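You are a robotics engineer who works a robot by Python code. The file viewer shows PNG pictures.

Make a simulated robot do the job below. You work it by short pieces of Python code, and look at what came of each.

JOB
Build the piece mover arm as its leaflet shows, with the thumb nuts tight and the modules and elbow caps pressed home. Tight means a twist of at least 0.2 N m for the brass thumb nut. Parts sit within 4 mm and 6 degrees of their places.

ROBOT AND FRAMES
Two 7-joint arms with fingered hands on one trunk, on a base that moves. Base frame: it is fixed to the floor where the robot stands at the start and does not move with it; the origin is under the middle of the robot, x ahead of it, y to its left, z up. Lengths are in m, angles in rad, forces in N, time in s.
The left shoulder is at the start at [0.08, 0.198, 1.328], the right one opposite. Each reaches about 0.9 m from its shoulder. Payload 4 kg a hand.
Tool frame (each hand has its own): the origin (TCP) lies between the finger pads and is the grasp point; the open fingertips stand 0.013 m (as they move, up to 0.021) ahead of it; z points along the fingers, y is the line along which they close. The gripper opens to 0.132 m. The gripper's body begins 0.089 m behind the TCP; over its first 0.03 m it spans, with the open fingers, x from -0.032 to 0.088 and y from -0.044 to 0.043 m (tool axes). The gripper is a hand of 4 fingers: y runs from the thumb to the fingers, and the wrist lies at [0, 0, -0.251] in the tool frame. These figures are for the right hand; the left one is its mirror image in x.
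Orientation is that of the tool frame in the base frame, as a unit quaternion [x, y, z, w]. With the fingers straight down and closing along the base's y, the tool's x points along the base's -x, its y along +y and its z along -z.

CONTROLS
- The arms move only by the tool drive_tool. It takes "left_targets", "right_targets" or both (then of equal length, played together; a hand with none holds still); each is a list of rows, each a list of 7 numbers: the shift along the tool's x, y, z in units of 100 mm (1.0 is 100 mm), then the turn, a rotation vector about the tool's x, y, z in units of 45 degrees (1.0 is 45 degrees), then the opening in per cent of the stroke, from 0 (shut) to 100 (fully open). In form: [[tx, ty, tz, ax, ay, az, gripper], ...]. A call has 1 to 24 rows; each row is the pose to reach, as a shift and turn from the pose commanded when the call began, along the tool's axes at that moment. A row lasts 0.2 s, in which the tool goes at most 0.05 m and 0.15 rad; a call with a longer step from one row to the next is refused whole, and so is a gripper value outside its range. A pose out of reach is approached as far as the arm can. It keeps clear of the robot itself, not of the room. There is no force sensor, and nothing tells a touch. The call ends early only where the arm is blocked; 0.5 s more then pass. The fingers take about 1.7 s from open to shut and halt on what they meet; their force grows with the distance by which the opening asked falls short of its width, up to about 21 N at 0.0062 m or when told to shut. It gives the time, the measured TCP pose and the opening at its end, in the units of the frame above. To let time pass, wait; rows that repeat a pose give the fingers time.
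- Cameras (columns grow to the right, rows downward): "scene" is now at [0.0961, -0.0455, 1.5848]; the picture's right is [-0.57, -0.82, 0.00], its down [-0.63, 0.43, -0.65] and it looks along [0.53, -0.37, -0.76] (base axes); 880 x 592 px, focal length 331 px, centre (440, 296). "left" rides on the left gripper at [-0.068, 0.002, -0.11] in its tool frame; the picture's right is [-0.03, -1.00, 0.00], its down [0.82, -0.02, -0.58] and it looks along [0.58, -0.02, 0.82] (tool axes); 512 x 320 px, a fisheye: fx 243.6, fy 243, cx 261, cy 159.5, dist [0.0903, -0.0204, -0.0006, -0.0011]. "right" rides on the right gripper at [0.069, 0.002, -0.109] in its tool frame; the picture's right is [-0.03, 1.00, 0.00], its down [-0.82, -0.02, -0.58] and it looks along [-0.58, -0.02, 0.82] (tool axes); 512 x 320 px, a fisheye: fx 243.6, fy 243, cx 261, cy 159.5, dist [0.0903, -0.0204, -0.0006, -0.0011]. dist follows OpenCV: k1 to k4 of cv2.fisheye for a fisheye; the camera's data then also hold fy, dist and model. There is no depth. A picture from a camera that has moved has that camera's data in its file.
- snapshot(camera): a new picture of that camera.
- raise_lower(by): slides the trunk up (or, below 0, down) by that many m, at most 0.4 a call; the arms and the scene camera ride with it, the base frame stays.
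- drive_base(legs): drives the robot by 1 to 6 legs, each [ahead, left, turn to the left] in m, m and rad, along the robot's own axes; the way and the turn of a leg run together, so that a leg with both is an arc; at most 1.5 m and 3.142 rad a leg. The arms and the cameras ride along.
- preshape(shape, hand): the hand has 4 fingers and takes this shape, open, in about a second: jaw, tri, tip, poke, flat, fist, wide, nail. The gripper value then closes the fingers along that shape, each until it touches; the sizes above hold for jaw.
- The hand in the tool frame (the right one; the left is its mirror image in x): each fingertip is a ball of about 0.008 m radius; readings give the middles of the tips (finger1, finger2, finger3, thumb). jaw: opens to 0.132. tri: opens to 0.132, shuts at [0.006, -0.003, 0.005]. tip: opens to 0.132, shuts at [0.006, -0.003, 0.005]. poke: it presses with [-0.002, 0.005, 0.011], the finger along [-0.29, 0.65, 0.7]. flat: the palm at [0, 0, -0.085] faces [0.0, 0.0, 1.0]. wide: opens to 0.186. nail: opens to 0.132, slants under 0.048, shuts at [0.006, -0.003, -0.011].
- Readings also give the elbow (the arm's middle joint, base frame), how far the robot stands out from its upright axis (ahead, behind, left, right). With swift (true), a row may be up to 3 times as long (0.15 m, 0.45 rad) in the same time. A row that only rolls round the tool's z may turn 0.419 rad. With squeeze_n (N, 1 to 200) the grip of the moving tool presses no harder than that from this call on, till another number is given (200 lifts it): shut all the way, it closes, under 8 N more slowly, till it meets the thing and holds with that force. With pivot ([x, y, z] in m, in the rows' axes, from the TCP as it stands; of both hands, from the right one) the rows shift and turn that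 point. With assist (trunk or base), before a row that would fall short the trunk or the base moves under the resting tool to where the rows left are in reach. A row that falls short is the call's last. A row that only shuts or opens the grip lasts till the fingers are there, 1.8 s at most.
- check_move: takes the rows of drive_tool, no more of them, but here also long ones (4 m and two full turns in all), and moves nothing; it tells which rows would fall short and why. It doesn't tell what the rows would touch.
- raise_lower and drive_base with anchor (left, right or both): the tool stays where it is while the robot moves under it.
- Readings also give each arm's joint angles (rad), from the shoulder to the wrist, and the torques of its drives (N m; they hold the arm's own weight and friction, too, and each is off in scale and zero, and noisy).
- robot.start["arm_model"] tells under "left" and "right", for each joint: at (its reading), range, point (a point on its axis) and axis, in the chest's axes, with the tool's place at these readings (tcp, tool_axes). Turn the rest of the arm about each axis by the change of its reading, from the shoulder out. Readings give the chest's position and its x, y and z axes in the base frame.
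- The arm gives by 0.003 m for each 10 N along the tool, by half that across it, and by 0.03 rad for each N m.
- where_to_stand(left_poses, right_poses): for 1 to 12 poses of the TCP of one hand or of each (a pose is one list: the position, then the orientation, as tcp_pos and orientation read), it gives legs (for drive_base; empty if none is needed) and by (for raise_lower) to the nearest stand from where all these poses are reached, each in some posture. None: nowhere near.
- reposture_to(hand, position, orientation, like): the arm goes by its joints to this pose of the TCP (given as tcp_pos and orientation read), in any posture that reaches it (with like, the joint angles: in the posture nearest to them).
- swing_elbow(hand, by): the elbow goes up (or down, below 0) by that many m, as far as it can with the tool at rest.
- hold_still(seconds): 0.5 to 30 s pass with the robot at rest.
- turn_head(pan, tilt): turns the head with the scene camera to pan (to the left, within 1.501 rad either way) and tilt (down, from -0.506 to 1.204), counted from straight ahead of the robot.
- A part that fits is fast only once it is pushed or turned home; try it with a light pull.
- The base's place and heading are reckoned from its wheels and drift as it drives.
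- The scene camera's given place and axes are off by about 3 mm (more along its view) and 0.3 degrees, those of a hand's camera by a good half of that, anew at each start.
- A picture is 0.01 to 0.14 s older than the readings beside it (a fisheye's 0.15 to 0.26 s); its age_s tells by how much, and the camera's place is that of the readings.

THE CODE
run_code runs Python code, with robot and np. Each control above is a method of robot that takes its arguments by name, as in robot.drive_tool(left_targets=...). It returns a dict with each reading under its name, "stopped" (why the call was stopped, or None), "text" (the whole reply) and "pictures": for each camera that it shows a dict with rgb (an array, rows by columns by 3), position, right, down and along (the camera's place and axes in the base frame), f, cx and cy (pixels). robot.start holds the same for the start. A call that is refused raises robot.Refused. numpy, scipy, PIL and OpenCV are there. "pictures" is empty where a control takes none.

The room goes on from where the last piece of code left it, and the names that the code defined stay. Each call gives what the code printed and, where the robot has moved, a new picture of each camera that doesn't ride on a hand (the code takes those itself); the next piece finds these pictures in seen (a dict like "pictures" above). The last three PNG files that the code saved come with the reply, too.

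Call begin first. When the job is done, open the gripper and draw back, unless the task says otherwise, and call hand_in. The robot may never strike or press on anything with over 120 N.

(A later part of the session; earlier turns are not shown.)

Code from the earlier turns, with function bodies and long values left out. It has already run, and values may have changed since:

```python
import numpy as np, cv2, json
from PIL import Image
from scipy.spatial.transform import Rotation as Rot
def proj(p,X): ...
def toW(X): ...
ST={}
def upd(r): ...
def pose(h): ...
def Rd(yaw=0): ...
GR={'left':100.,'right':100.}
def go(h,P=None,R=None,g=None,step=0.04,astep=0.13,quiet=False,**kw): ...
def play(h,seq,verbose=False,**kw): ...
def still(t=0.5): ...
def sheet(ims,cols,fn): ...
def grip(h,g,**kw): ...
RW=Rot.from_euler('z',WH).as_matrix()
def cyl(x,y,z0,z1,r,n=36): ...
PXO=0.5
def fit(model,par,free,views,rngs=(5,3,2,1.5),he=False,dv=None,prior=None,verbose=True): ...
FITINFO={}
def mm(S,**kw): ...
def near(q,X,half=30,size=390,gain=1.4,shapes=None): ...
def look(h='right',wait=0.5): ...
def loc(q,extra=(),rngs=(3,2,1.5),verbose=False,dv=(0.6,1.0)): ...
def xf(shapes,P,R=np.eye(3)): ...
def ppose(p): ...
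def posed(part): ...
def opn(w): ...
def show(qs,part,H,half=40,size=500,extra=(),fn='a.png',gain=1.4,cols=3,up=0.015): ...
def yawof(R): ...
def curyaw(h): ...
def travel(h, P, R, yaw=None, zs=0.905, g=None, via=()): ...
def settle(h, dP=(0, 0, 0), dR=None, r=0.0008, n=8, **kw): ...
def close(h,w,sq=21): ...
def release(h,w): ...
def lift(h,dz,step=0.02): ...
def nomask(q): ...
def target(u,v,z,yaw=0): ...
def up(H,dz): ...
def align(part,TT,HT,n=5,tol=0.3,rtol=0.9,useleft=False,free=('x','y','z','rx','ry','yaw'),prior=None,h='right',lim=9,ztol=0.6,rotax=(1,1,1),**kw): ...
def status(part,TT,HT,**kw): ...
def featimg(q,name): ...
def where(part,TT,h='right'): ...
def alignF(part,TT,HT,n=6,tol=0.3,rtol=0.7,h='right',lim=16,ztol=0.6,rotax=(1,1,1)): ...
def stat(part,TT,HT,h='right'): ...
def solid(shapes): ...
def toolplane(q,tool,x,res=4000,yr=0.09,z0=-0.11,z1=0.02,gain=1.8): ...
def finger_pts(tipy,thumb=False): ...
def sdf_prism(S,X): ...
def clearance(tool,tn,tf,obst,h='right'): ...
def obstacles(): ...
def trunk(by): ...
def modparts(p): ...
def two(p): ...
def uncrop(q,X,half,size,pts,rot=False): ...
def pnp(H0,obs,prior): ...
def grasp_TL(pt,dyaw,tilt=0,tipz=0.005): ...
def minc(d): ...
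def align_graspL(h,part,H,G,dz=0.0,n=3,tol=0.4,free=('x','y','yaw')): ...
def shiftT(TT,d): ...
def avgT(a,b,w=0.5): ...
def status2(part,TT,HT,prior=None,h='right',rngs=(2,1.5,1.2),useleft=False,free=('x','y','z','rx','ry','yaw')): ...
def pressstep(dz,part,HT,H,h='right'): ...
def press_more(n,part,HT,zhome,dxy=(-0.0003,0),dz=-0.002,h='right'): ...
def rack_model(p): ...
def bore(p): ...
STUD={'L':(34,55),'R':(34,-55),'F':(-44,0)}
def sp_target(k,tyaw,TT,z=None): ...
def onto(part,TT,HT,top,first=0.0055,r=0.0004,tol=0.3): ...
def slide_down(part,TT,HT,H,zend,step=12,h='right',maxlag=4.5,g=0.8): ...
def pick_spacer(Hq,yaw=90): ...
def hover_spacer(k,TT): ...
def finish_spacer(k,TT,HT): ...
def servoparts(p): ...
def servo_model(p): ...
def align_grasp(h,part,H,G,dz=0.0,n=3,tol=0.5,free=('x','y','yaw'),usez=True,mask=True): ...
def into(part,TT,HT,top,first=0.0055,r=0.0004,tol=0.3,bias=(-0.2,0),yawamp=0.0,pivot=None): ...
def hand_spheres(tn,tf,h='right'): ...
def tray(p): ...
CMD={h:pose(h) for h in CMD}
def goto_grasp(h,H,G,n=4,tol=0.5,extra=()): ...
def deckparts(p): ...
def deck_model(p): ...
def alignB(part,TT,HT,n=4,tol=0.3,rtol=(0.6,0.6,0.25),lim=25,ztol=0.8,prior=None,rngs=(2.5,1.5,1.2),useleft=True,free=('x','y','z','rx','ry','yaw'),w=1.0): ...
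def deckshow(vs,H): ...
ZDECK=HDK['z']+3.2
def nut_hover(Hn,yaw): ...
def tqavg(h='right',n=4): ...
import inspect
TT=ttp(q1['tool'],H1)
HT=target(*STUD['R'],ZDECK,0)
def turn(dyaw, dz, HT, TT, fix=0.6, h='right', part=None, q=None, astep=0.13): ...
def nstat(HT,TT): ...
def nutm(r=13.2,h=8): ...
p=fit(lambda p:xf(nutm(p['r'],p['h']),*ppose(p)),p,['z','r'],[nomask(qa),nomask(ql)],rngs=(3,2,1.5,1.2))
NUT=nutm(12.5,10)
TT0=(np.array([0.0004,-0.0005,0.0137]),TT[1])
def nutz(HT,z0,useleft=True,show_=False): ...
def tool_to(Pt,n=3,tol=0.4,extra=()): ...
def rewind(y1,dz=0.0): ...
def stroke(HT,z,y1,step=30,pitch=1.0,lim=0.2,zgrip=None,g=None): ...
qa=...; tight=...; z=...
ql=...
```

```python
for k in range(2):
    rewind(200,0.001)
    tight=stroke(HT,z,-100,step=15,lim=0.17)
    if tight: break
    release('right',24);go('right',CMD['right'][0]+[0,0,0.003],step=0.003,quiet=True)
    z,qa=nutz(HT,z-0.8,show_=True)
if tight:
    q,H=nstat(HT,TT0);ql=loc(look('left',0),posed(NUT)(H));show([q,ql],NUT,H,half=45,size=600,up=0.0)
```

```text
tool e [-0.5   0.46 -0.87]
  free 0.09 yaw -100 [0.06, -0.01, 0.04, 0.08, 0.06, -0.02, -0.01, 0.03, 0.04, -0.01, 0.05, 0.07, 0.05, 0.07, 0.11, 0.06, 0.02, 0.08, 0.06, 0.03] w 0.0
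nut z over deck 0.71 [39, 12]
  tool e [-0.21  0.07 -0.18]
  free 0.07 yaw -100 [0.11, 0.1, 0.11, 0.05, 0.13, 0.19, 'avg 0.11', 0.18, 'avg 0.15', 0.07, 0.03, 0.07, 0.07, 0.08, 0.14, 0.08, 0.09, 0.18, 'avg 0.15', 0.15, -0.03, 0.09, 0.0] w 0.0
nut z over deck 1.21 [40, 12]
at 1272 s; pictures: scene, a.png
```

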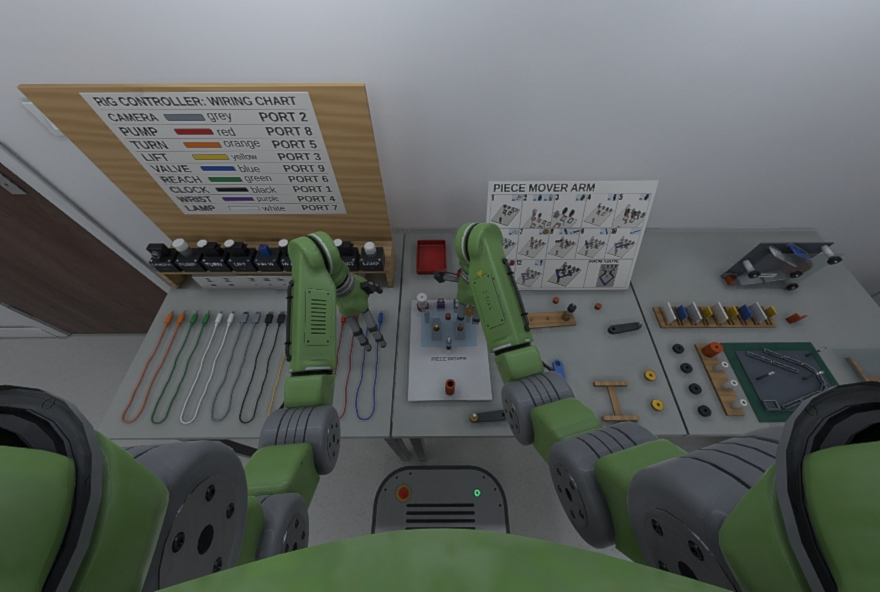

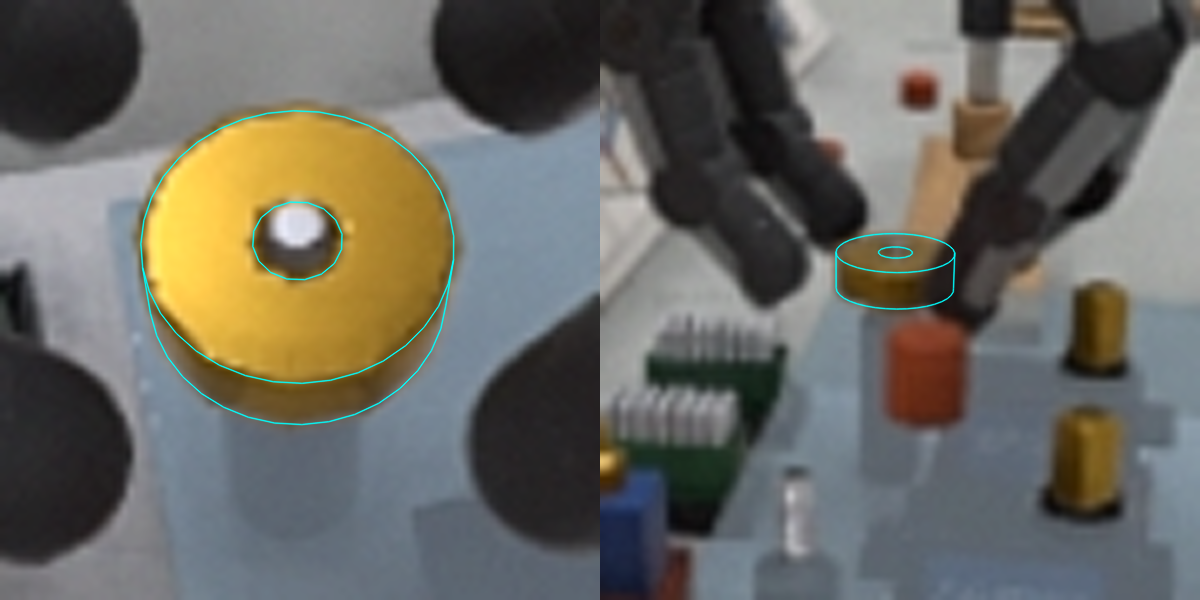

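```python
rewind(200,0.001)
q=tool_to(np.array([HT['x'],HT['y'],ZDECK+14.6])*1e-3,extra=posed(NUT)(up(HT,0.8)))
print('open',np.round(tqavg('right',4),2))
grip('right',0,squeeze_n=200)
QS=[]
def rec():
    t0=ST['right_joint torques'][6];q,H=where(NUT,TT0);T=[ST['right_joint torques'][6]]
    for _ in range(3): still(0.5);T.append(ST['right_joint torques'][6])
    yc=curyaw('right');print('yaw %.0f lag %.2f'%(yc,(H['yaw']-yc+180)%360-180),'tcp z over deck %.2f'%(q['tool'][0][2]*1000-ZDECK),'xy',np.round(q['tool'][0][:2]*1000-[HT['x'],HT['y']],2),'t7',t0,T,'t2',ST['right_joint torques'][1],q['tips'].round(1).tolist());QS.append(q);return q
rec()
for k in range(5):
    turn(-6,0,HT,(np.zeros(3),None));rec()
def crop(q,half=36,size=520):
    c=proj(q,q['tool'][0]+q['tool'][1]@np.array([0,0,0.0037]))[0];u,v=int(round(c[0])),int(round(c[1]))
    a=q['rgb'][v-half:v+half,u-half:u+half].astype(float);g=a[...,0]*0.6+a[...,1]*0.4
    m=(a[...,0]>1.6*a[...,2]+8);lo,hi=np.percentile(g[m],[3,97])
    g=np.clip((g-lo)/(hi-lo)*200+30,0,255).astype(np.uint8)
    return Image.fromarray(g).resize((size,size),Image.BICUBIC).rotate(180).convert('RGB')
sheet([crop(q) for q in QS],3,'a.png')
```

```text
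tool e [-0.35 -0.16  0.  ]
open [-0.99 12.12 11.56  6.44 -0.08  0.17  0.05]
yaw 200 lag -0.08 tcp z over deck 14.07 xy [-0.29  0.24] t7 0.07 [0.03, 0.05, -0.01, 0.04] t2 13.74 [[17.7, 7.5, 5.0], [-18.2, 5.4, 4.2], [-18.2, -5.2, 4.8], [19.2, -5.2, 4.9]]
yaw 194 lag 0.32 tcp z over deck 14.40 xy [-0.15  0.45] t7 0.0 [0.03, 0.01, 0.05, 0.08] t2 13.31 [[18.2, 5.3, 4.4], [-18.0, 3.2, 4.5], [-18.4, -3.6, 4.4], [19.6, -1.5, 3.9]]
yaw 188 lag 0.30 tcp z over deck 14.47 xy [-0.09  0.06] t7 0.15 [0.13, 0.13, 0.12, 0.13] t2 13.46 [[17.9, 5.0, 3.5], [-17.8, 3.1, 3.5], [-18.4, -3.6, 4.4], [19.6, -1.5, 3.9]]
yaw 182 lag 0.08 tcp z over deck 14.05 xy [ 0.14 -0.48] t7 0.17 [0.18, 0.14, 0.16, 0.18] t2 13.93 [[17.9, 5.0, 3.5], [-17.8, 3.1, 3.5], [-17.9, -2.8, 4.2], [19.6, -1.5, 3.9]]
yaw 176 lag 0.01 tcp z over deck 14.15 xy [-0.03 -1.21] t7 0.18 [0.15, 0.11, 0.09, 0.12] t2 14.13 [[17.9, 5.0, 3.5], [-17.8, 3.1, 3.5], [-17.9, -2.8, 4.2], [19.6, -1.5, 3.9]]
yaw 170 lag 0.10 tcp z over deck 14.13 xy [-0.23 -0.62] t7 0.12 [0.14, 0.09, 0.15, 0.09] t2 13.69 [[17.9, 5.0, 3.5], [-17.8, 3.1, 3.5], [-17.9, -2.8, 4.2], [19.6, -1.5, 3.9]]
at 1299 s; pictures: scene, a.png
```

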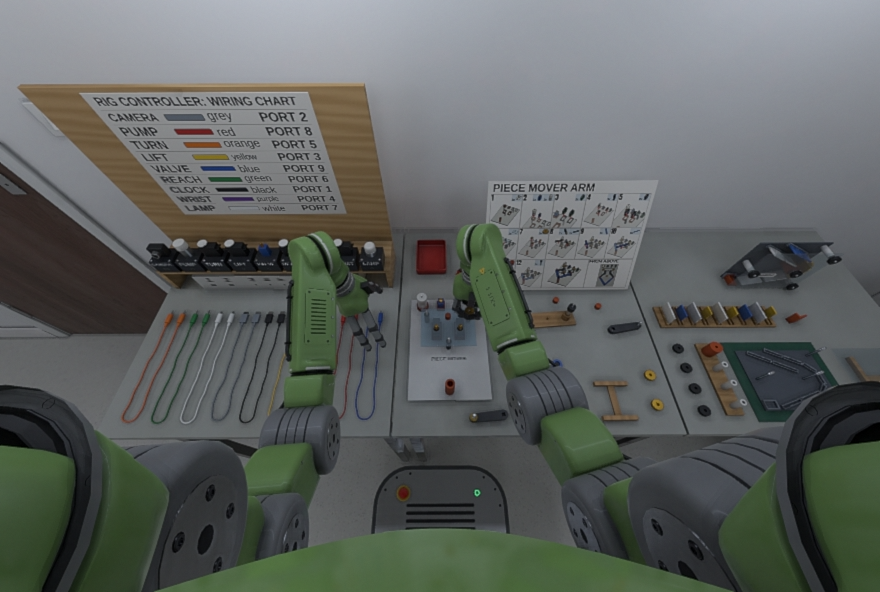

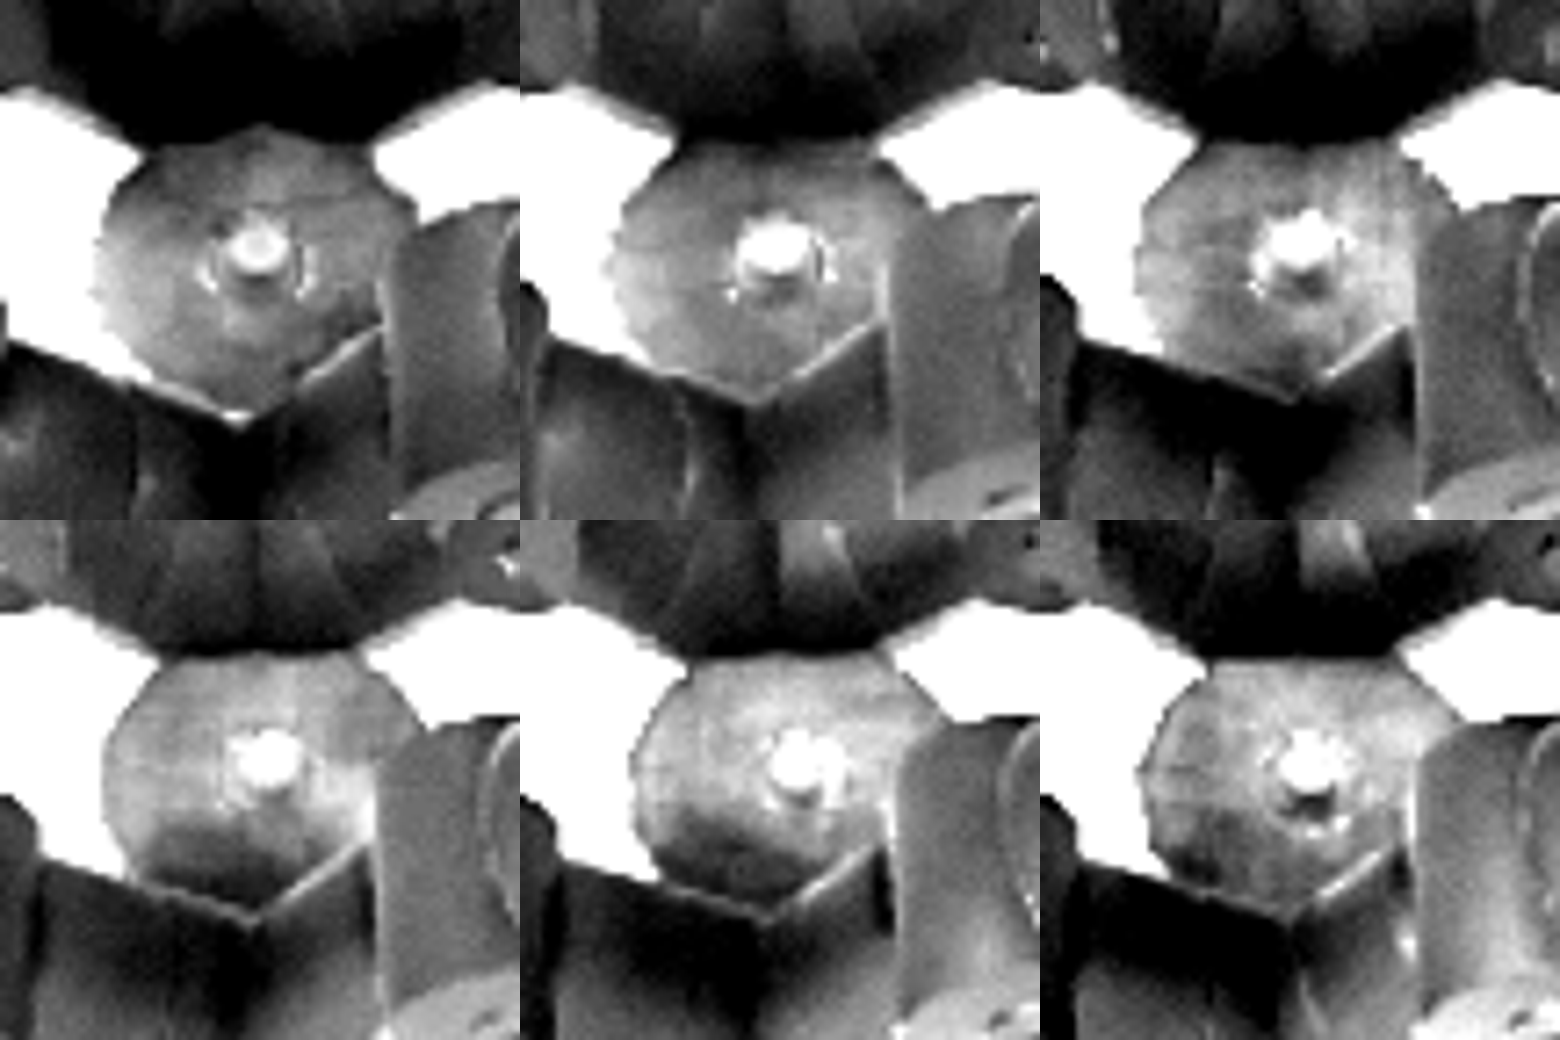

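```python
release('right',32);go('right',CMD['right'][0]+[0,0,0.012],step=0.006,quiet=True)
AM=robot.start['arm_model']['right'];print(AM if not isinstance(AM,dict) else {k:(v if k!='joints' else v) for k,v in AM.items()})
print({k:v for k,v in ST.items() if 'chest' in k}); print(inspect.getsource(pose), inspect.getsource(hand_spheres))
for s in 'RLF':
    Hh=target(*STUD[s],ZDECK,0);out=[]
    for yw in range(-105,230,15):
        R=Rd(yw);P=np.array([Hh['x'],Hh['y'],ZDECK+14])*1e-3-R@[0.018,0,0]
        ob={k:v for k,v in obstacles().items() if k not in('deck','stud'+s,'sp'+s)}
        c1=list(clearance((P,R),19,4,ob).items())[0];c2=list(clearance((P,R),25,25,ob).items())[0]
        out.append('%d:%s%.0f/%s%.0f'%(yw,c1[0][:3],c1[1],c2[0][:3],c2[1]))
    print(s,' '.join(out))
print(list(obstacles().keys()))
```

```text
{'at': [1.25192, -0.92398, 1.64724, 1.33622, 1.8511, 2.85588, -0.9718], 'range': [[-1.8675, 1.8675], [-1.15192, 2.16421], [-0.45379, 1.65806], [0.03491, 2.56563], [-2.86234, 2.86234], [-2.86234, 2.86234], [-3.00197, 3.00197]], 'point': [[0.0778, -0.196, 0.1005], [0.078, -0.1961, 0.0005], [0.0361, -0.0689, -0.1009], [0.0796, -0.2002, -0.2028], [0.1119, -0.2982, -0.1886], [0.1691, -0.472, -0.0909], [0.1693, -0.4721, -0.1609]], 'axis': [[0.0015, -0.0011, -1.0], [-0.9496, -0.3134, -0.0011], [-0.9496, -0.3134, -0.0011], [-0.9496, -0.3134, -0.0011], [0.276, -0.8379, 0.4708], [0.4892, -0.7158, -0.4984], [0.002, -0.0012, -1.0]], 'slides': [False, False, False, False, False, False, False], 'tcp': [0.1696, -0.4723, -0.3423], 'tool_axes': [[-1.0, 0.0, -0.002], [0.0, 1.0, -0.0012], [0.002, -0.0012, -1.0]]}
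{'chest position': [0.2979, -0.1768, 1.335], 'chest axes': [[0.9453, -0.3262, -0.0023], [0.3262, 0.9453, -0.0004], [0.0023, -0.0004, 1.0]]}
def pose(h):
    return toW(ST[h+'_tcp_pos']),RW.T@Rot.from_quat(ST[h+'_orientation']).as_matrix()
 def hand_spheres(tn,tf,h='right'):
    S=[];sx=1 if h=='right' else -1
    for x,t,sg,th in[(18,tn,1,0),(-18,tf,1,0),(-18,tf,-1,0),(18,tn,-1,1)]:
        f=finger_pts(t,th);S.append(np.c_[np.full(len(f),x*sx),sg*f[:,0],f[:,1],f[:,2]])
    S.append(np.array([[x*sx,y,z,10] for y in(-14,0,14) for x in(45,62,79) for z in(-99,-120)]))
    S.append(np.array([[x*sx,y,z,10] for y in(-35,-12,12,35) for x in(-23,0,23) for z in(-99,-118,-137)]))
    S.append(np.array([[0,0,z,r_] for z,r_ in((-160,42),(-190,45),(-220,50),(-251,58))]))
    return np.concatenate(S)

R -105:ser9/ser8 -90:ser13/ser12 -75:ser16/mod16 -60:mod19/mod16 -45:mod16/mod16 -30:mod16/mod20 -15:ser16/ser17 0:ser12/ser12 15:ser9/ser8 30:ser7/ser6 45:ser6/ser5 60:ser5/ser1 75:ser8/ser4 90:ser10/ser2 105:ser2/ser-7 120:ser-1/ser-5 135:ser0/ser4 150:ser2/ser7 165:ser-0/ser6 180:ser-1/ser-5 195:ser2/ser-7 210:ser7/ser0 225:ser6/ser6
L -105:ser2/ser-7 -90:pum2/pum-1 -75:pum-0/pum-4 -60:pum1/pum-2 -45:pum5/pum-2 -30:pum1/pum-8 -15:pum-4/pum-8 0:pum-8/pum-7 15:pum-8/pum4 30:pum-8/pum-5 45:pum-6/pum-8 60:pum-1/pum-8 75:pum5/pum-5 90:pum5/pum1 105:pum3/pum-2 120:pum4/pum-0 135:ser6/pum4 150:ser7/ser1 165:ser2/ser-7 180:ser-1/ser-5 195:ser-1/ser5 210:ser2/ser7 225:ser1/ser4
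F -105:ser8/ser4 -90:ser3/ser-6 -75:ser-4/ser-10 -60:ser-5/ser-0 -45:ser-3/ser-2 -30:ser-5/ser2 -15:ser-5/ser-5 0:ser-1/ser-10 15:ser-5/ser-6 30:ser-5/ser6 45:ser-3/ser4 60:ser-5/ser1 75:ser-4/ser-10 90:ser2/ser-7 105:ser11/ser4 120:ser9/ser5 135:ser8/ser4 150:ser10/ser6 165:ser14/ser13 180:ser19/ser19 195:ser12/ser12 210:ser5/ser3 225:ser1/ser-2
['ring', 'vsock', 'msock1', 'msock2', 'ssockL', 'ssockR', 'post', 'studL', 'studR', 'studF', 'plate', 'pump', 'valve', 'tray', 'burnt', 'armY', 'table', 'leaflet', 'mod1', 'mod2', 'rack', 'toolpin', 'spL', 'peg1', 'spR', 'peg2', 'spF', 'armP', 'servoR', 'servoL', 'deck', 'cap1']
at 1301 s; pictures: scene
```

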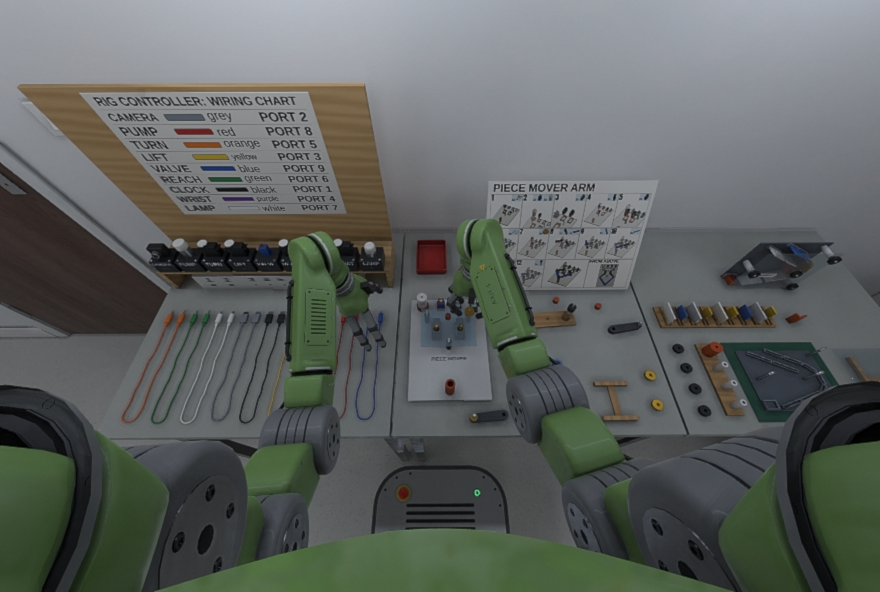

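```python
def jac(h='right'):
    A=robot.start['arm_model'][h];qv=np.array(ST[h+'_joint angles']);Rr=np.eye(3);t=np.zeros(3);pts=[];axs=[]
    for i in range(7):
        p=Rr@np.array(A['point'][i])+t;a=Rr@np.array(A['axis'][i]);a/=np.linalg.norm(a);pts.append(p);axs.append(a)
        Q=Rot.from_rotvec(a*(qv[i]-A['at'][i])).as_matrix();Rr=Q@Rr;t=Q@(t-p)+p
    tcp=Rr@np.array(A['tcp'])+t;C=RW.T@np.array(ST['chest axes']).T
    J=np.array([np.r_[C@np.cross(a,tcp-p),C@a] for p,a in zip(pts,axs)]).T
    return J,toW(np.array(ST['chest position'])+np.array(ST['chest axes']).T@tcp)
print(jac()[1],pose('right')[0])
def wrench(dT,pt,h='right'):
    # wrench that the hand puts on the thing, about pt (offset from the TCP, W axes)
    J,_=jac(h);S=np.eye(6);S[3:,:3]=np.array([[0,-pt[2],pt[1]],[pt[2],0,-pt[0]],[-pt[1],pt[0],0]])
    A=J.T@S;sg=np.array([0.6,0.8,0.8,0.5,0.05,0.05,0.02]);pr=np.array([30,30,30,0.08,0.08,5])
    w=np.linalg.solve(A.T@(A/sg[:,None]**2)+np.diag(1/pr**2),A.T@(dT/sg**2));return w
def pinch_at(HT,yaw,z=14.3,opening=36):
    R=Rd(yaw);Pt=np.array([HT['x'],HT['y'],ZDECK+z])*1e-3-R@[0.0186,0,0]
    release('right',opening)
    if CMD['right'][0][2]<Pt[2]+0.018: go('right',np.r_[CMD['right'][0][:2],Pt[2]+0.02],step=0.01,quiet=True)
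    travel('right',Pt+[-0.0018,0.0003,0.02],R,yaw=yaw,zs=Pt[2]+0.02)
    ex=posed(NUT)(up(HT,0.7))
    tool_to(Pt+[0,0,0.02],n=1,extra=ex);go('right',CMD['right'][0]+[0,0,-0.018],step=0.009,quiet=True)
    return tool_to(Pt,extra=ex,tol=0.35)
q=pinch_at(HT,0);T0=tqavg('right',6);print(np.round(T0,2))
show([q],NUT,up(HT,0.7),half=60,size=700,up=0)
```

```text
[ 0.5226 -0.0803  0.8571] [ 0.525  -0.0814  0.8566]
  tool e [ 0.11 -0.08  0.05]
  tool e [ 0.15  0.   -0.25]
[-0.95 13.42 10.74  6.36 -0.11  0.2   0.07]
at 1316 s; pictures: scene, a.png
```

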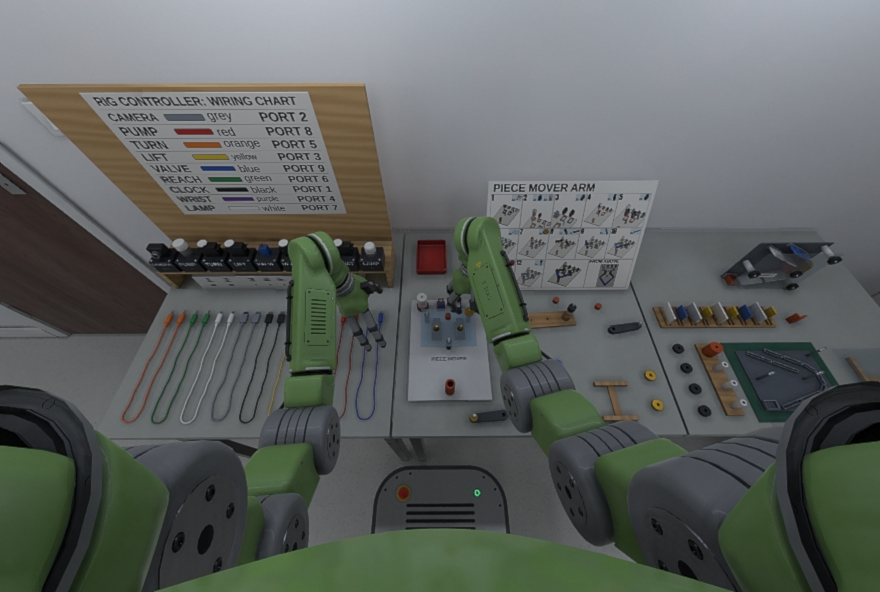

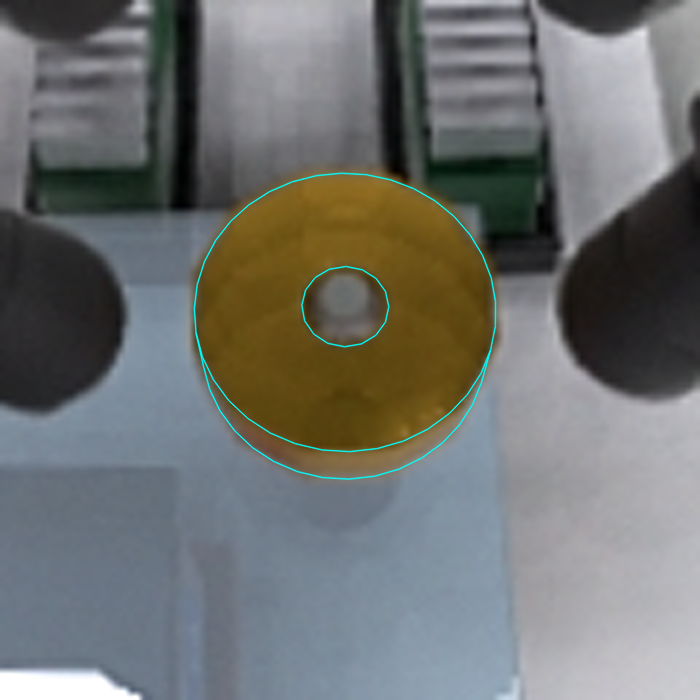

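```python
TP=(np.array([0.0186,0,0]),None)
def meas(HT,T0,n=3,pic=True):
    T=tqavg('right',n);P,R=pose('right');w=wrench(T-T0,R@TP[0]+[0,0,-0.006])
    s='yaw %.0f F %s Mz %.3f t7 %.3f w %.4f'%(curyaw('right'),np.round(w[:3],1),w[5],(T-T0)[6],ST['right_grip_width'])
    q=None
    if pic:
        q=loc(look('right',0),posed(NUT)(up(HT,0.7)));P,R=q['tool'];o=R.T@(np.array([HT['x'],HT['y'],ZDECK])*1e-3-P)*1000
        s+=' stud in tool %s lag %.1f tips %s'%(np.round(o,1),(yawof(R)-curyaw('right')+180)%360-180,q['tips'][[0,3]].round(1).tolist())
    print(s);return -w[5],q
grip('right',0,squeeze_n=200);QS=[]
M,q=meas(HT,T0);QS.append(q)
for k in range(5):
    turn(-4,0,HT,TP);M,q=meas(HT,T0);QS.append(q)
    if M>0.45: break
sheet([near(q,ppose(HT)[0]+[0,0,0.008],half=50,size=500).rotate(180) for q in QS],3,'a.png')
```

```text
yaw 0 F [0.4 0.3 1.1] Mz -0.057 t7 0.063 w 0.0152 stud in tool [18.4  0.3 13.4] lag 0.2 tips [[18.6, 17.0, 3.9], [18.9, -18.2, 3.9]]
yaw -4 F [0.9 1.  0.5] Mz -0.150 t7 0.170 w 0.0152 stud in tool [17.8  0.3 13.8] lag 0.4 tips [[18.6, 17.0, 3.9], [18.4, -19.1, 3.8]]
yaw -8 F [0.4 1.1 0.3] Mz -0.141 t7 0.163 w 0.0152 stud in tool [18.2  0.3 14. ] lag 0.1 tips [[18.6, 17.0, 3.9], [18.4, -19.1, 3.8]]
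yaw -12 F [0.6 1.  0.6] Mz -0.209 t7 0.230 w 0.0152 stud in tool [17.9  0.3 13.8] lag 0.2 tips [[18.6, 17.0, 3.9], [18.4, -19.1, 3.8]]
yaw -16 F [ 1.5 -1.4  2.8] Mz -0.141 t7 0.123 w 0.0151 stud in tool [18.5  0.3 14. ] lag 0.2 tips [[18.6, 17.0, 3.9], [18.4, -19.1, 3.8]]
yaw -20 F [1.4 0.1 1.1] Mz -0.193 t7 0.203 w 0.0151 stud in tool [18.8  0.1 13.6] lag 0.4 tips [[18.6, 17.0, 3.9], [18.7, -18.5, 4.0]]
at 1329 s; pictures: scene, a.png
```

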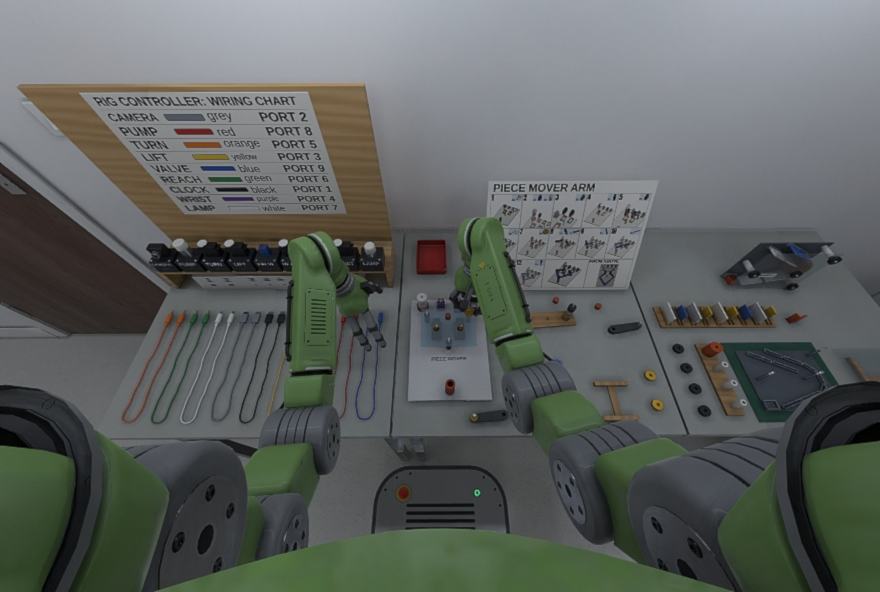

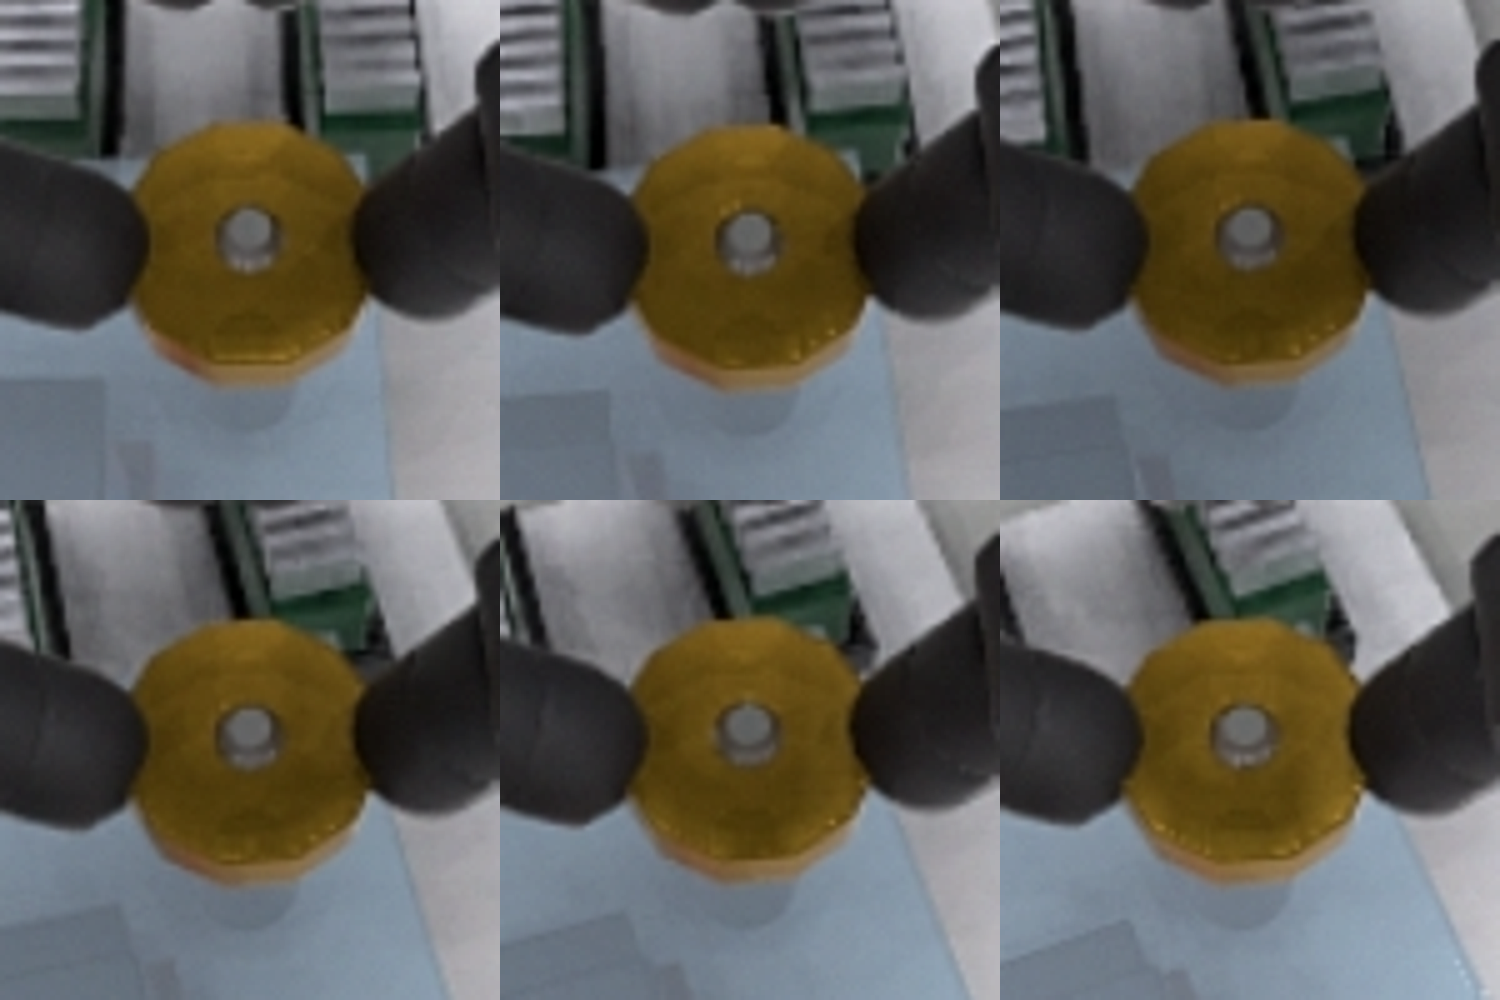

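```python
from scipy import ndimage as ndi
def facets(q,HT,z=0.7,N=None,plot=False):
    c=np.array([HT['x'],HT['y'],ZDECK+z+10])*1e-3;a=q['rgb'].astype(float);Y=(a[...,0]-a[...,2])/(a.sum(2)+30)
    cam=q['position'];az=np.degrees(np.arctan2(*(c-cam)[[1,0]]))
    th=np.radians(az+np.arange(-62,63,2.0));rr=np.arange(10,15.01,0.1)
    X=c+np.stack([np.cos(th)[:,None]*rr,np.sin(th)[:,None]*rr,0*th[:,None]*rr],-1)*1e-3
    uv=proj(q,X.reshape(-1,3))-PXO;
    G=ndi.map_coordinates(a[...,0]-a[...,2],[uv[:,1],uv[:,0]],order=3).reshape(len(th),-1)
    lo=G[:,-8:].mean(1,keepdims=True);hi=G[:,:8].mean(1,keepdims=True);r=10+np.clip((G-lo)/(hi-lo),0,1).sum(1)*0.1
    out={}
    for n in ([N] if N else (8,10,12,14,16)):
        A=np.c_[np.ones_like(th),np.cos(th),np.sin(th),np.cos(n*th),np.sin(n*th)];x=np.linalg.lstsq(A,r,rcond=None)[0]
        out[n]=(round(float(np.hypot(x[3],x[4])),3),round(float(np.degrees(np.arctan2(x[4],x[3]))/n%(360/n)),1))
    return out
for q in QS: print('%.0f'%yawof(q['tool'][1]),facets(q,HT))
```

```text
0 {8: (0.035, 2.1), 10: (0.034, 18.3), 12: (0.152, 14.1), 14: (0.068, 10.5), 16: (0.048, 21.1)}
-4 {8: (0.051, 0.0), 10: (0.061, 17.8), 12: (0.17, 13.4), 14: (0.066, 9.7), 16: (0.036, 21.7)}
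-8 {8: (0.041, 37.4), 10: (0.05, 7.6), 12: (0.129, 8.7), 14: (0.099, 7.1), 16: (0.034, 0.4)}
-12 {8: (0.051, 29.8), 10: (0.079, 8.9), 12: (0.118, 5.3), 14: (0.025, 5.4), 16: (0.02, 12.4)}
-16 {8: (0.059, 26.5), 10: (0.096, 8.1), 12: (0.158, 1.2), 14: (0.057, 22.0), 16: (0.035, 9.6)}
-20 {8: (0.067, 23.7), 10: (0.086, 4.9), 12: (0.173, 27.4), 14: (0.074, 19.1), 16: (0.033, 5.5)}
at 1329 s; pictures: none, as the robot has not moved
```

```python
def tighten(HT,T0,yend,step=5,Mgoal=0.42,ph=None):
    QS=[];slip=0
    while curyaw('right')>yend+0.5:
        d=min(step,curyaw('right')-yend);turn(-d,0,HT,TP);M,q=meas(HT,T0,n=4);QS.append(q)
        a,p=facets(q,HT,N=12)[12]
        if ph is not None:
            dn=-((p-ph+22)%30-22);print('     nut turned %.1f of %.0f (amp %.2f)'%(dn,d,a));slip=slip+1 if dn<0.35*d else 0
        ph=p
        if M>Mgoal or slip>=3: break
    return QS,ph
QS,ph=tighten(HT,T0,-70,ph=27.4)
sheet([near(q,ppose(HT)[0]+[0,0,0.008],half=50,size=390).rotate(180) for q in QS[-8:]],4,'a.png')
```

```text
yaw -25 F [ 1.2 -0.2  0.7] Mz -0.205 t7 0.211 w 0.0151 stud in tool [18.5  0.1 13.6] lag 0.1 tips [[18.6, 17.0, 3.9], [18.7, -18.5, 4.0]]
     nut turned 2.5 of 5 (amp 0.18)
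yaw -30 F [ 3.9 -1.5 -0. ] Mz -0.180 t7 0.191 w 0.0151 stud in tool [17.7  0.4 13.8] lag 0.3 tips [[18.6, 17.0, 3.9], [18.7, -18.5, 4.0]]
     nut turned 2.9 of 5 (amp 0.12)
yaw -35 F [ 7.3 -2.7 -0.8] Mz -0.117 t7 0.153 w 0.0147 stud in tool [16.2 -0.1 13.7] lag 0.3 tips [[18.6, 17.0, 3.9], [19.1, -17.0, 3.5]]
     nut turned 0.5 of 5 (amp 0.13)
yaw -40 F [ 4.1 -3.3 -0. ] Mz -0.094 t7 0.096 w 0.0147 stud in tool [16.3  0.3 14. ] lag 0.1 tips [[18.6, 17.0, 3.9], [19.3, -17.3, 3.8]]
     nut turned 2.0 of 5 (amp 0.18)
yaw -45 F [ 1.1 -1.3  0.1] Mz -0.081 t7 0.078 w 0.0146 stud in tool [18.  -0.  13.6] lag 0.1 tips [[18.6, 17.0, 3.9], [19.3, -17.3, 3.8]]
     nut turned -2.4 of 5 (amp 0.16)
yaw -50 F [-0.  -1.7  0.5] Mz -0.136 t7 0.116 w 0.0148 stud in tool [18.2  0.4 14. ] lag 0.1 tips [[18.6, 17.0, 3.9], [19.3, -17.3, 3.8]]
     nut turned 0.5 of 5 (amp 0.15)
yaw -55 F [-0.5 -1.7  0.2] Mz -0.186 t7 0.161 w 0.0148 stud in tool [18.5  0.6 14.5] lag 0.2 tips [[18.6, 17.0, 3.9], [19.3, -17.3, 3.8]]
     nut turned 1.0 of 5 (amp 0.12)
at 1349 s; pictures: scene, a.png
```

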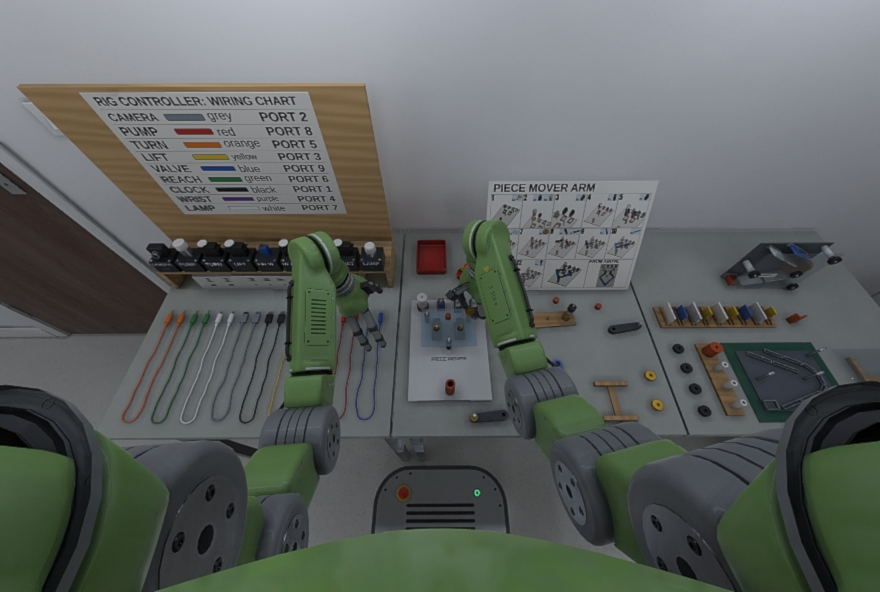

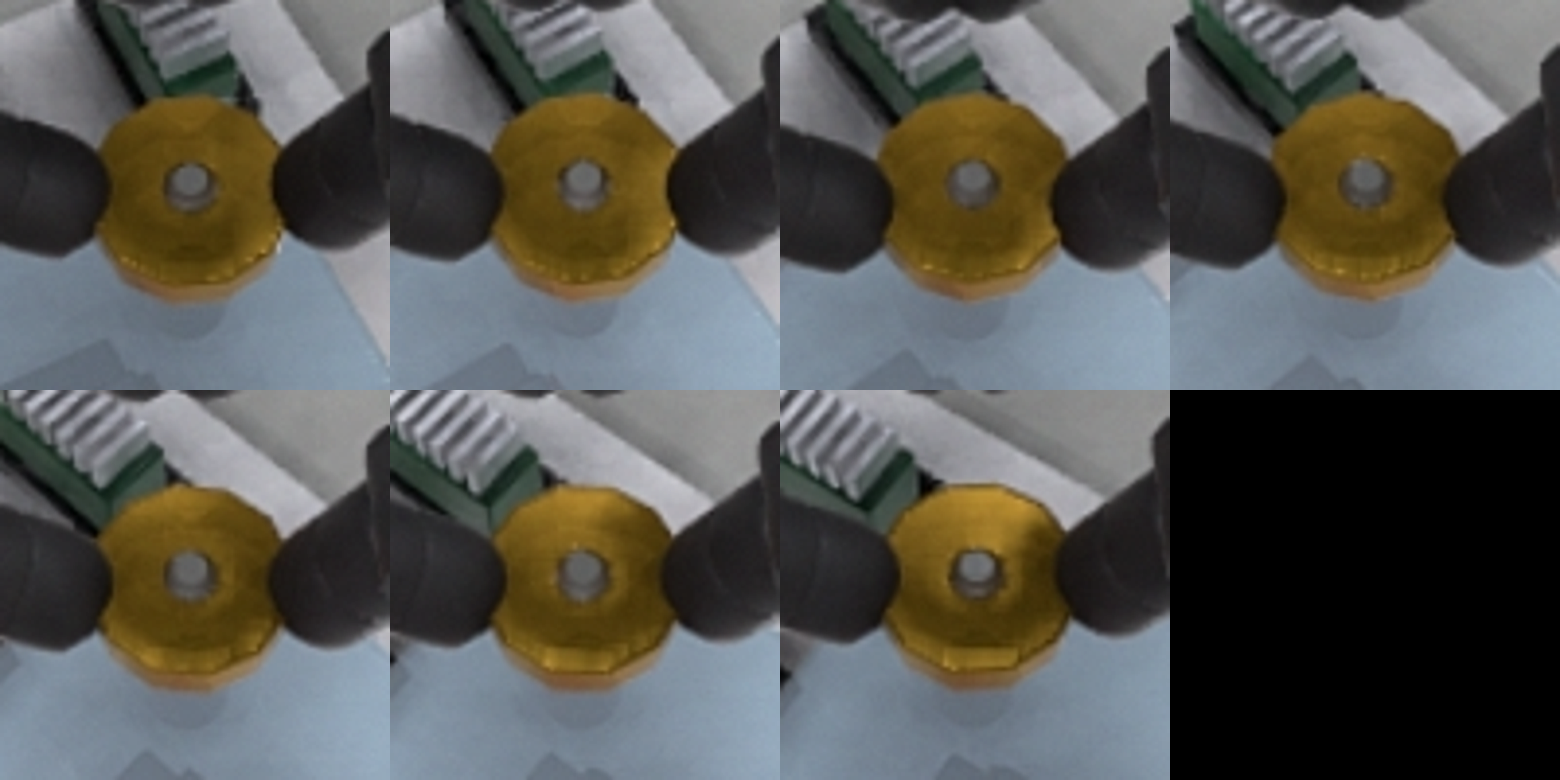

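```python
release('right',36);go('right',CMD['right'][0]+[0,0,0.075],step=0.015,quiet=True)
for sh in ['poke','fist','wide','tri','tip']:
    r=upd(robot.preshape(shape=sh,hand='right'));GR['right']=100
    a=np.round(np.array(ST['right_fingertips'])*1000,0).tolist()
    grip('right',0,squeeze_n=200);print(sh,a,'->',np.round(np.array(ST['right_fingertips'])*1000,1).tolist(),ST['right_grip_width'])
```

```text
poke [[17.0, 8.0, -30.0], [-18.0, 8.0, -31.0], [-18.0, -10.0, -32.0], [1.0, 2.0, 5.0]] -> [[18.4, 11.1, -33.3], [-17.0, 10.9, -32.6], [-17.6, -11.3, -33.4], [0.4, -0.1, 5.5]] 0.0002
fist [[18.0, -19.0, -7.0], [-18.0, 5.0, 8.0], [-18.0, -2.0, 7.0], [9.0, 11.0, -6.0]] -> [[17.8, -21.9, -8.5], [-18.5, 8.2, -23.9], [-18.9, -7.4, -24.1], [9.3, 9.8, -8.1]] 0.0002
wide [[18.0, 73.0, 6.0], [-18.0, 76.0, 4.0], [-18.0, -74.0, 4.0], [16.0, -93.0, -7.0]] -> [[17.7, 23.8, 5.0], [-18.0, 28.0, 4.5], [-18.0, -22.5, 5.4], [17.8, -29.4, 5.1]] 0.0374
tri [[17.0, 72.0, 6.0], [-18.0, 73.0, 6.0], [-18.0, -72.0, 6.0], [18.0, -71.0, 6.0]] -> [[18.2, 5.9, 5.6], [-18.0, 6.8, 5.5], [-18.2, -3.4, 4.1], [17.6, -5.0, 5.0]] 0.0002
tip [[18.0, 70.0, 8.0], [-18.0, 65.0, 9.0], [-18.0, -70.0, 8.0], [18.0, -68.0, 7.0]] -> [[17.8, 3.8, 5.6], [-18.0, 5.3, 5.4], [-17.9, -5.7, 4.8], [18.1, -6.1, 4.3]] 0.0
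at 1376 s; pictures: scene
```

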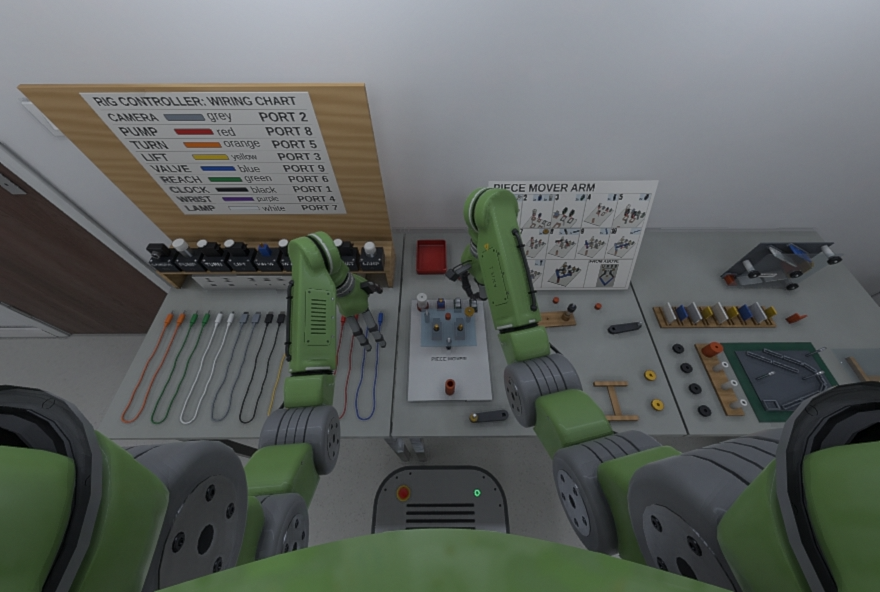

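```python
q=pinch_at(HT,10,z=13.8);T0=tqavg('right',6);print(np.round(T0,2));ph=facets(q,HT,N=12)[12][1];print(ph)
grip('right',0,squeeze_n=200)
M,q=meas(HT,T0);print(q['tips'].round(1).tolist())
QS,ph=tighten(HT,T0,-14,step=4,ph=ph)
sheet([near(q,ppose(HT)[0]+[0,0,0.008],half=50,size=390).rotate(180) for q in QS[-8:]],4,'a.png')
```

```text
tool e [ 0.04 -0.33 -0.53]
  tool e [ 0.3  -0.06  0.3 ]
[-0.67 12.49 10.    5.64 -0.3   0.03  0.05]
23.2
yaw 10 F [ 0.9 -0.2  1.9] Mz -0.070 t7 0.063 w 0.0165 stud in tool [18.3  0.2 13.5] lag -0.3 tips [[18.4, 16.7, 3.5], [18.2, -17.9, 3.3]]
[[18.4, 16.7, 3.5], [-17.9, 7.8, 5.2], [-18.1, -7.0, 4.5], [18.2, -17.9, 3.3]]
yaw 6 F [ 0.8 -0.1  2.8] Mz -0.160 t7 0.156 w 0.0165 stud in tool [17.6  0.2 13.5] lag 0.2 tips [[18.4, 16.7, 3.5], [18.1, -17.9, 4.1]]
     nut turned 1.2 of 4 (amp 0.17)
yaw 2 F [-0.1 -1.3  3. ] Mz -0.094 t7 0.071 w 0.0165 stud in tool [19.1 -0.1 13.4] lag 0.1 tips [[17.8, 18.1, 4.1], [18.1, -17.9, 4.1]]
     nut turned -0.1 of 4 (amp 0.13)
yaw -2 F [ 0.7 -0.6  3.2] Mz 0.010 t7 -0.022 w 0.0158 stud in tool [18.   0.2 13.3] lag -0.2 tips [[17.9, 17.7, 4.1], [18.1, -17.9, 4.1]]
     nut turned 1.7 of 4 (amp 0.14)
yaw -6 F [-0.5 -1.5  3.1] Mz -0.013 t7 -0.017 w 0.0156 stud in tool [18.3  0.1 13.1] lag 0.1 tips [[18.2, 17.3, 4.1], [18.1, -17.9, 4.1]]
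     nut turned -0.4 of 4 (amp 0.17)
yaw -10 F [ 0.1 -1.4  3. ] Mz -0.067 t7 0.041 w 0.0156 stud in tool [18.2  0.2 13.2] lag 0.1 tips [[18.2, 17.3, 4.1], [18.1, -17.9, 4.1]]
     nut turned 1.1 of 4 (amp 0.17)
yaw -14 F [ 0.2 -1.5  2.4] Mz -0.100 t7 0.073 w 0.0157 stud in tool [18.4  0.1 13.4] lag 0.0 tips [[18.2, 17.3, 4.1], [18.1, -17.9, 4.1]]
     nut turned -0.4 of 4 (amp 0.18)
at 1410 s; pictures: scene, a.png
```

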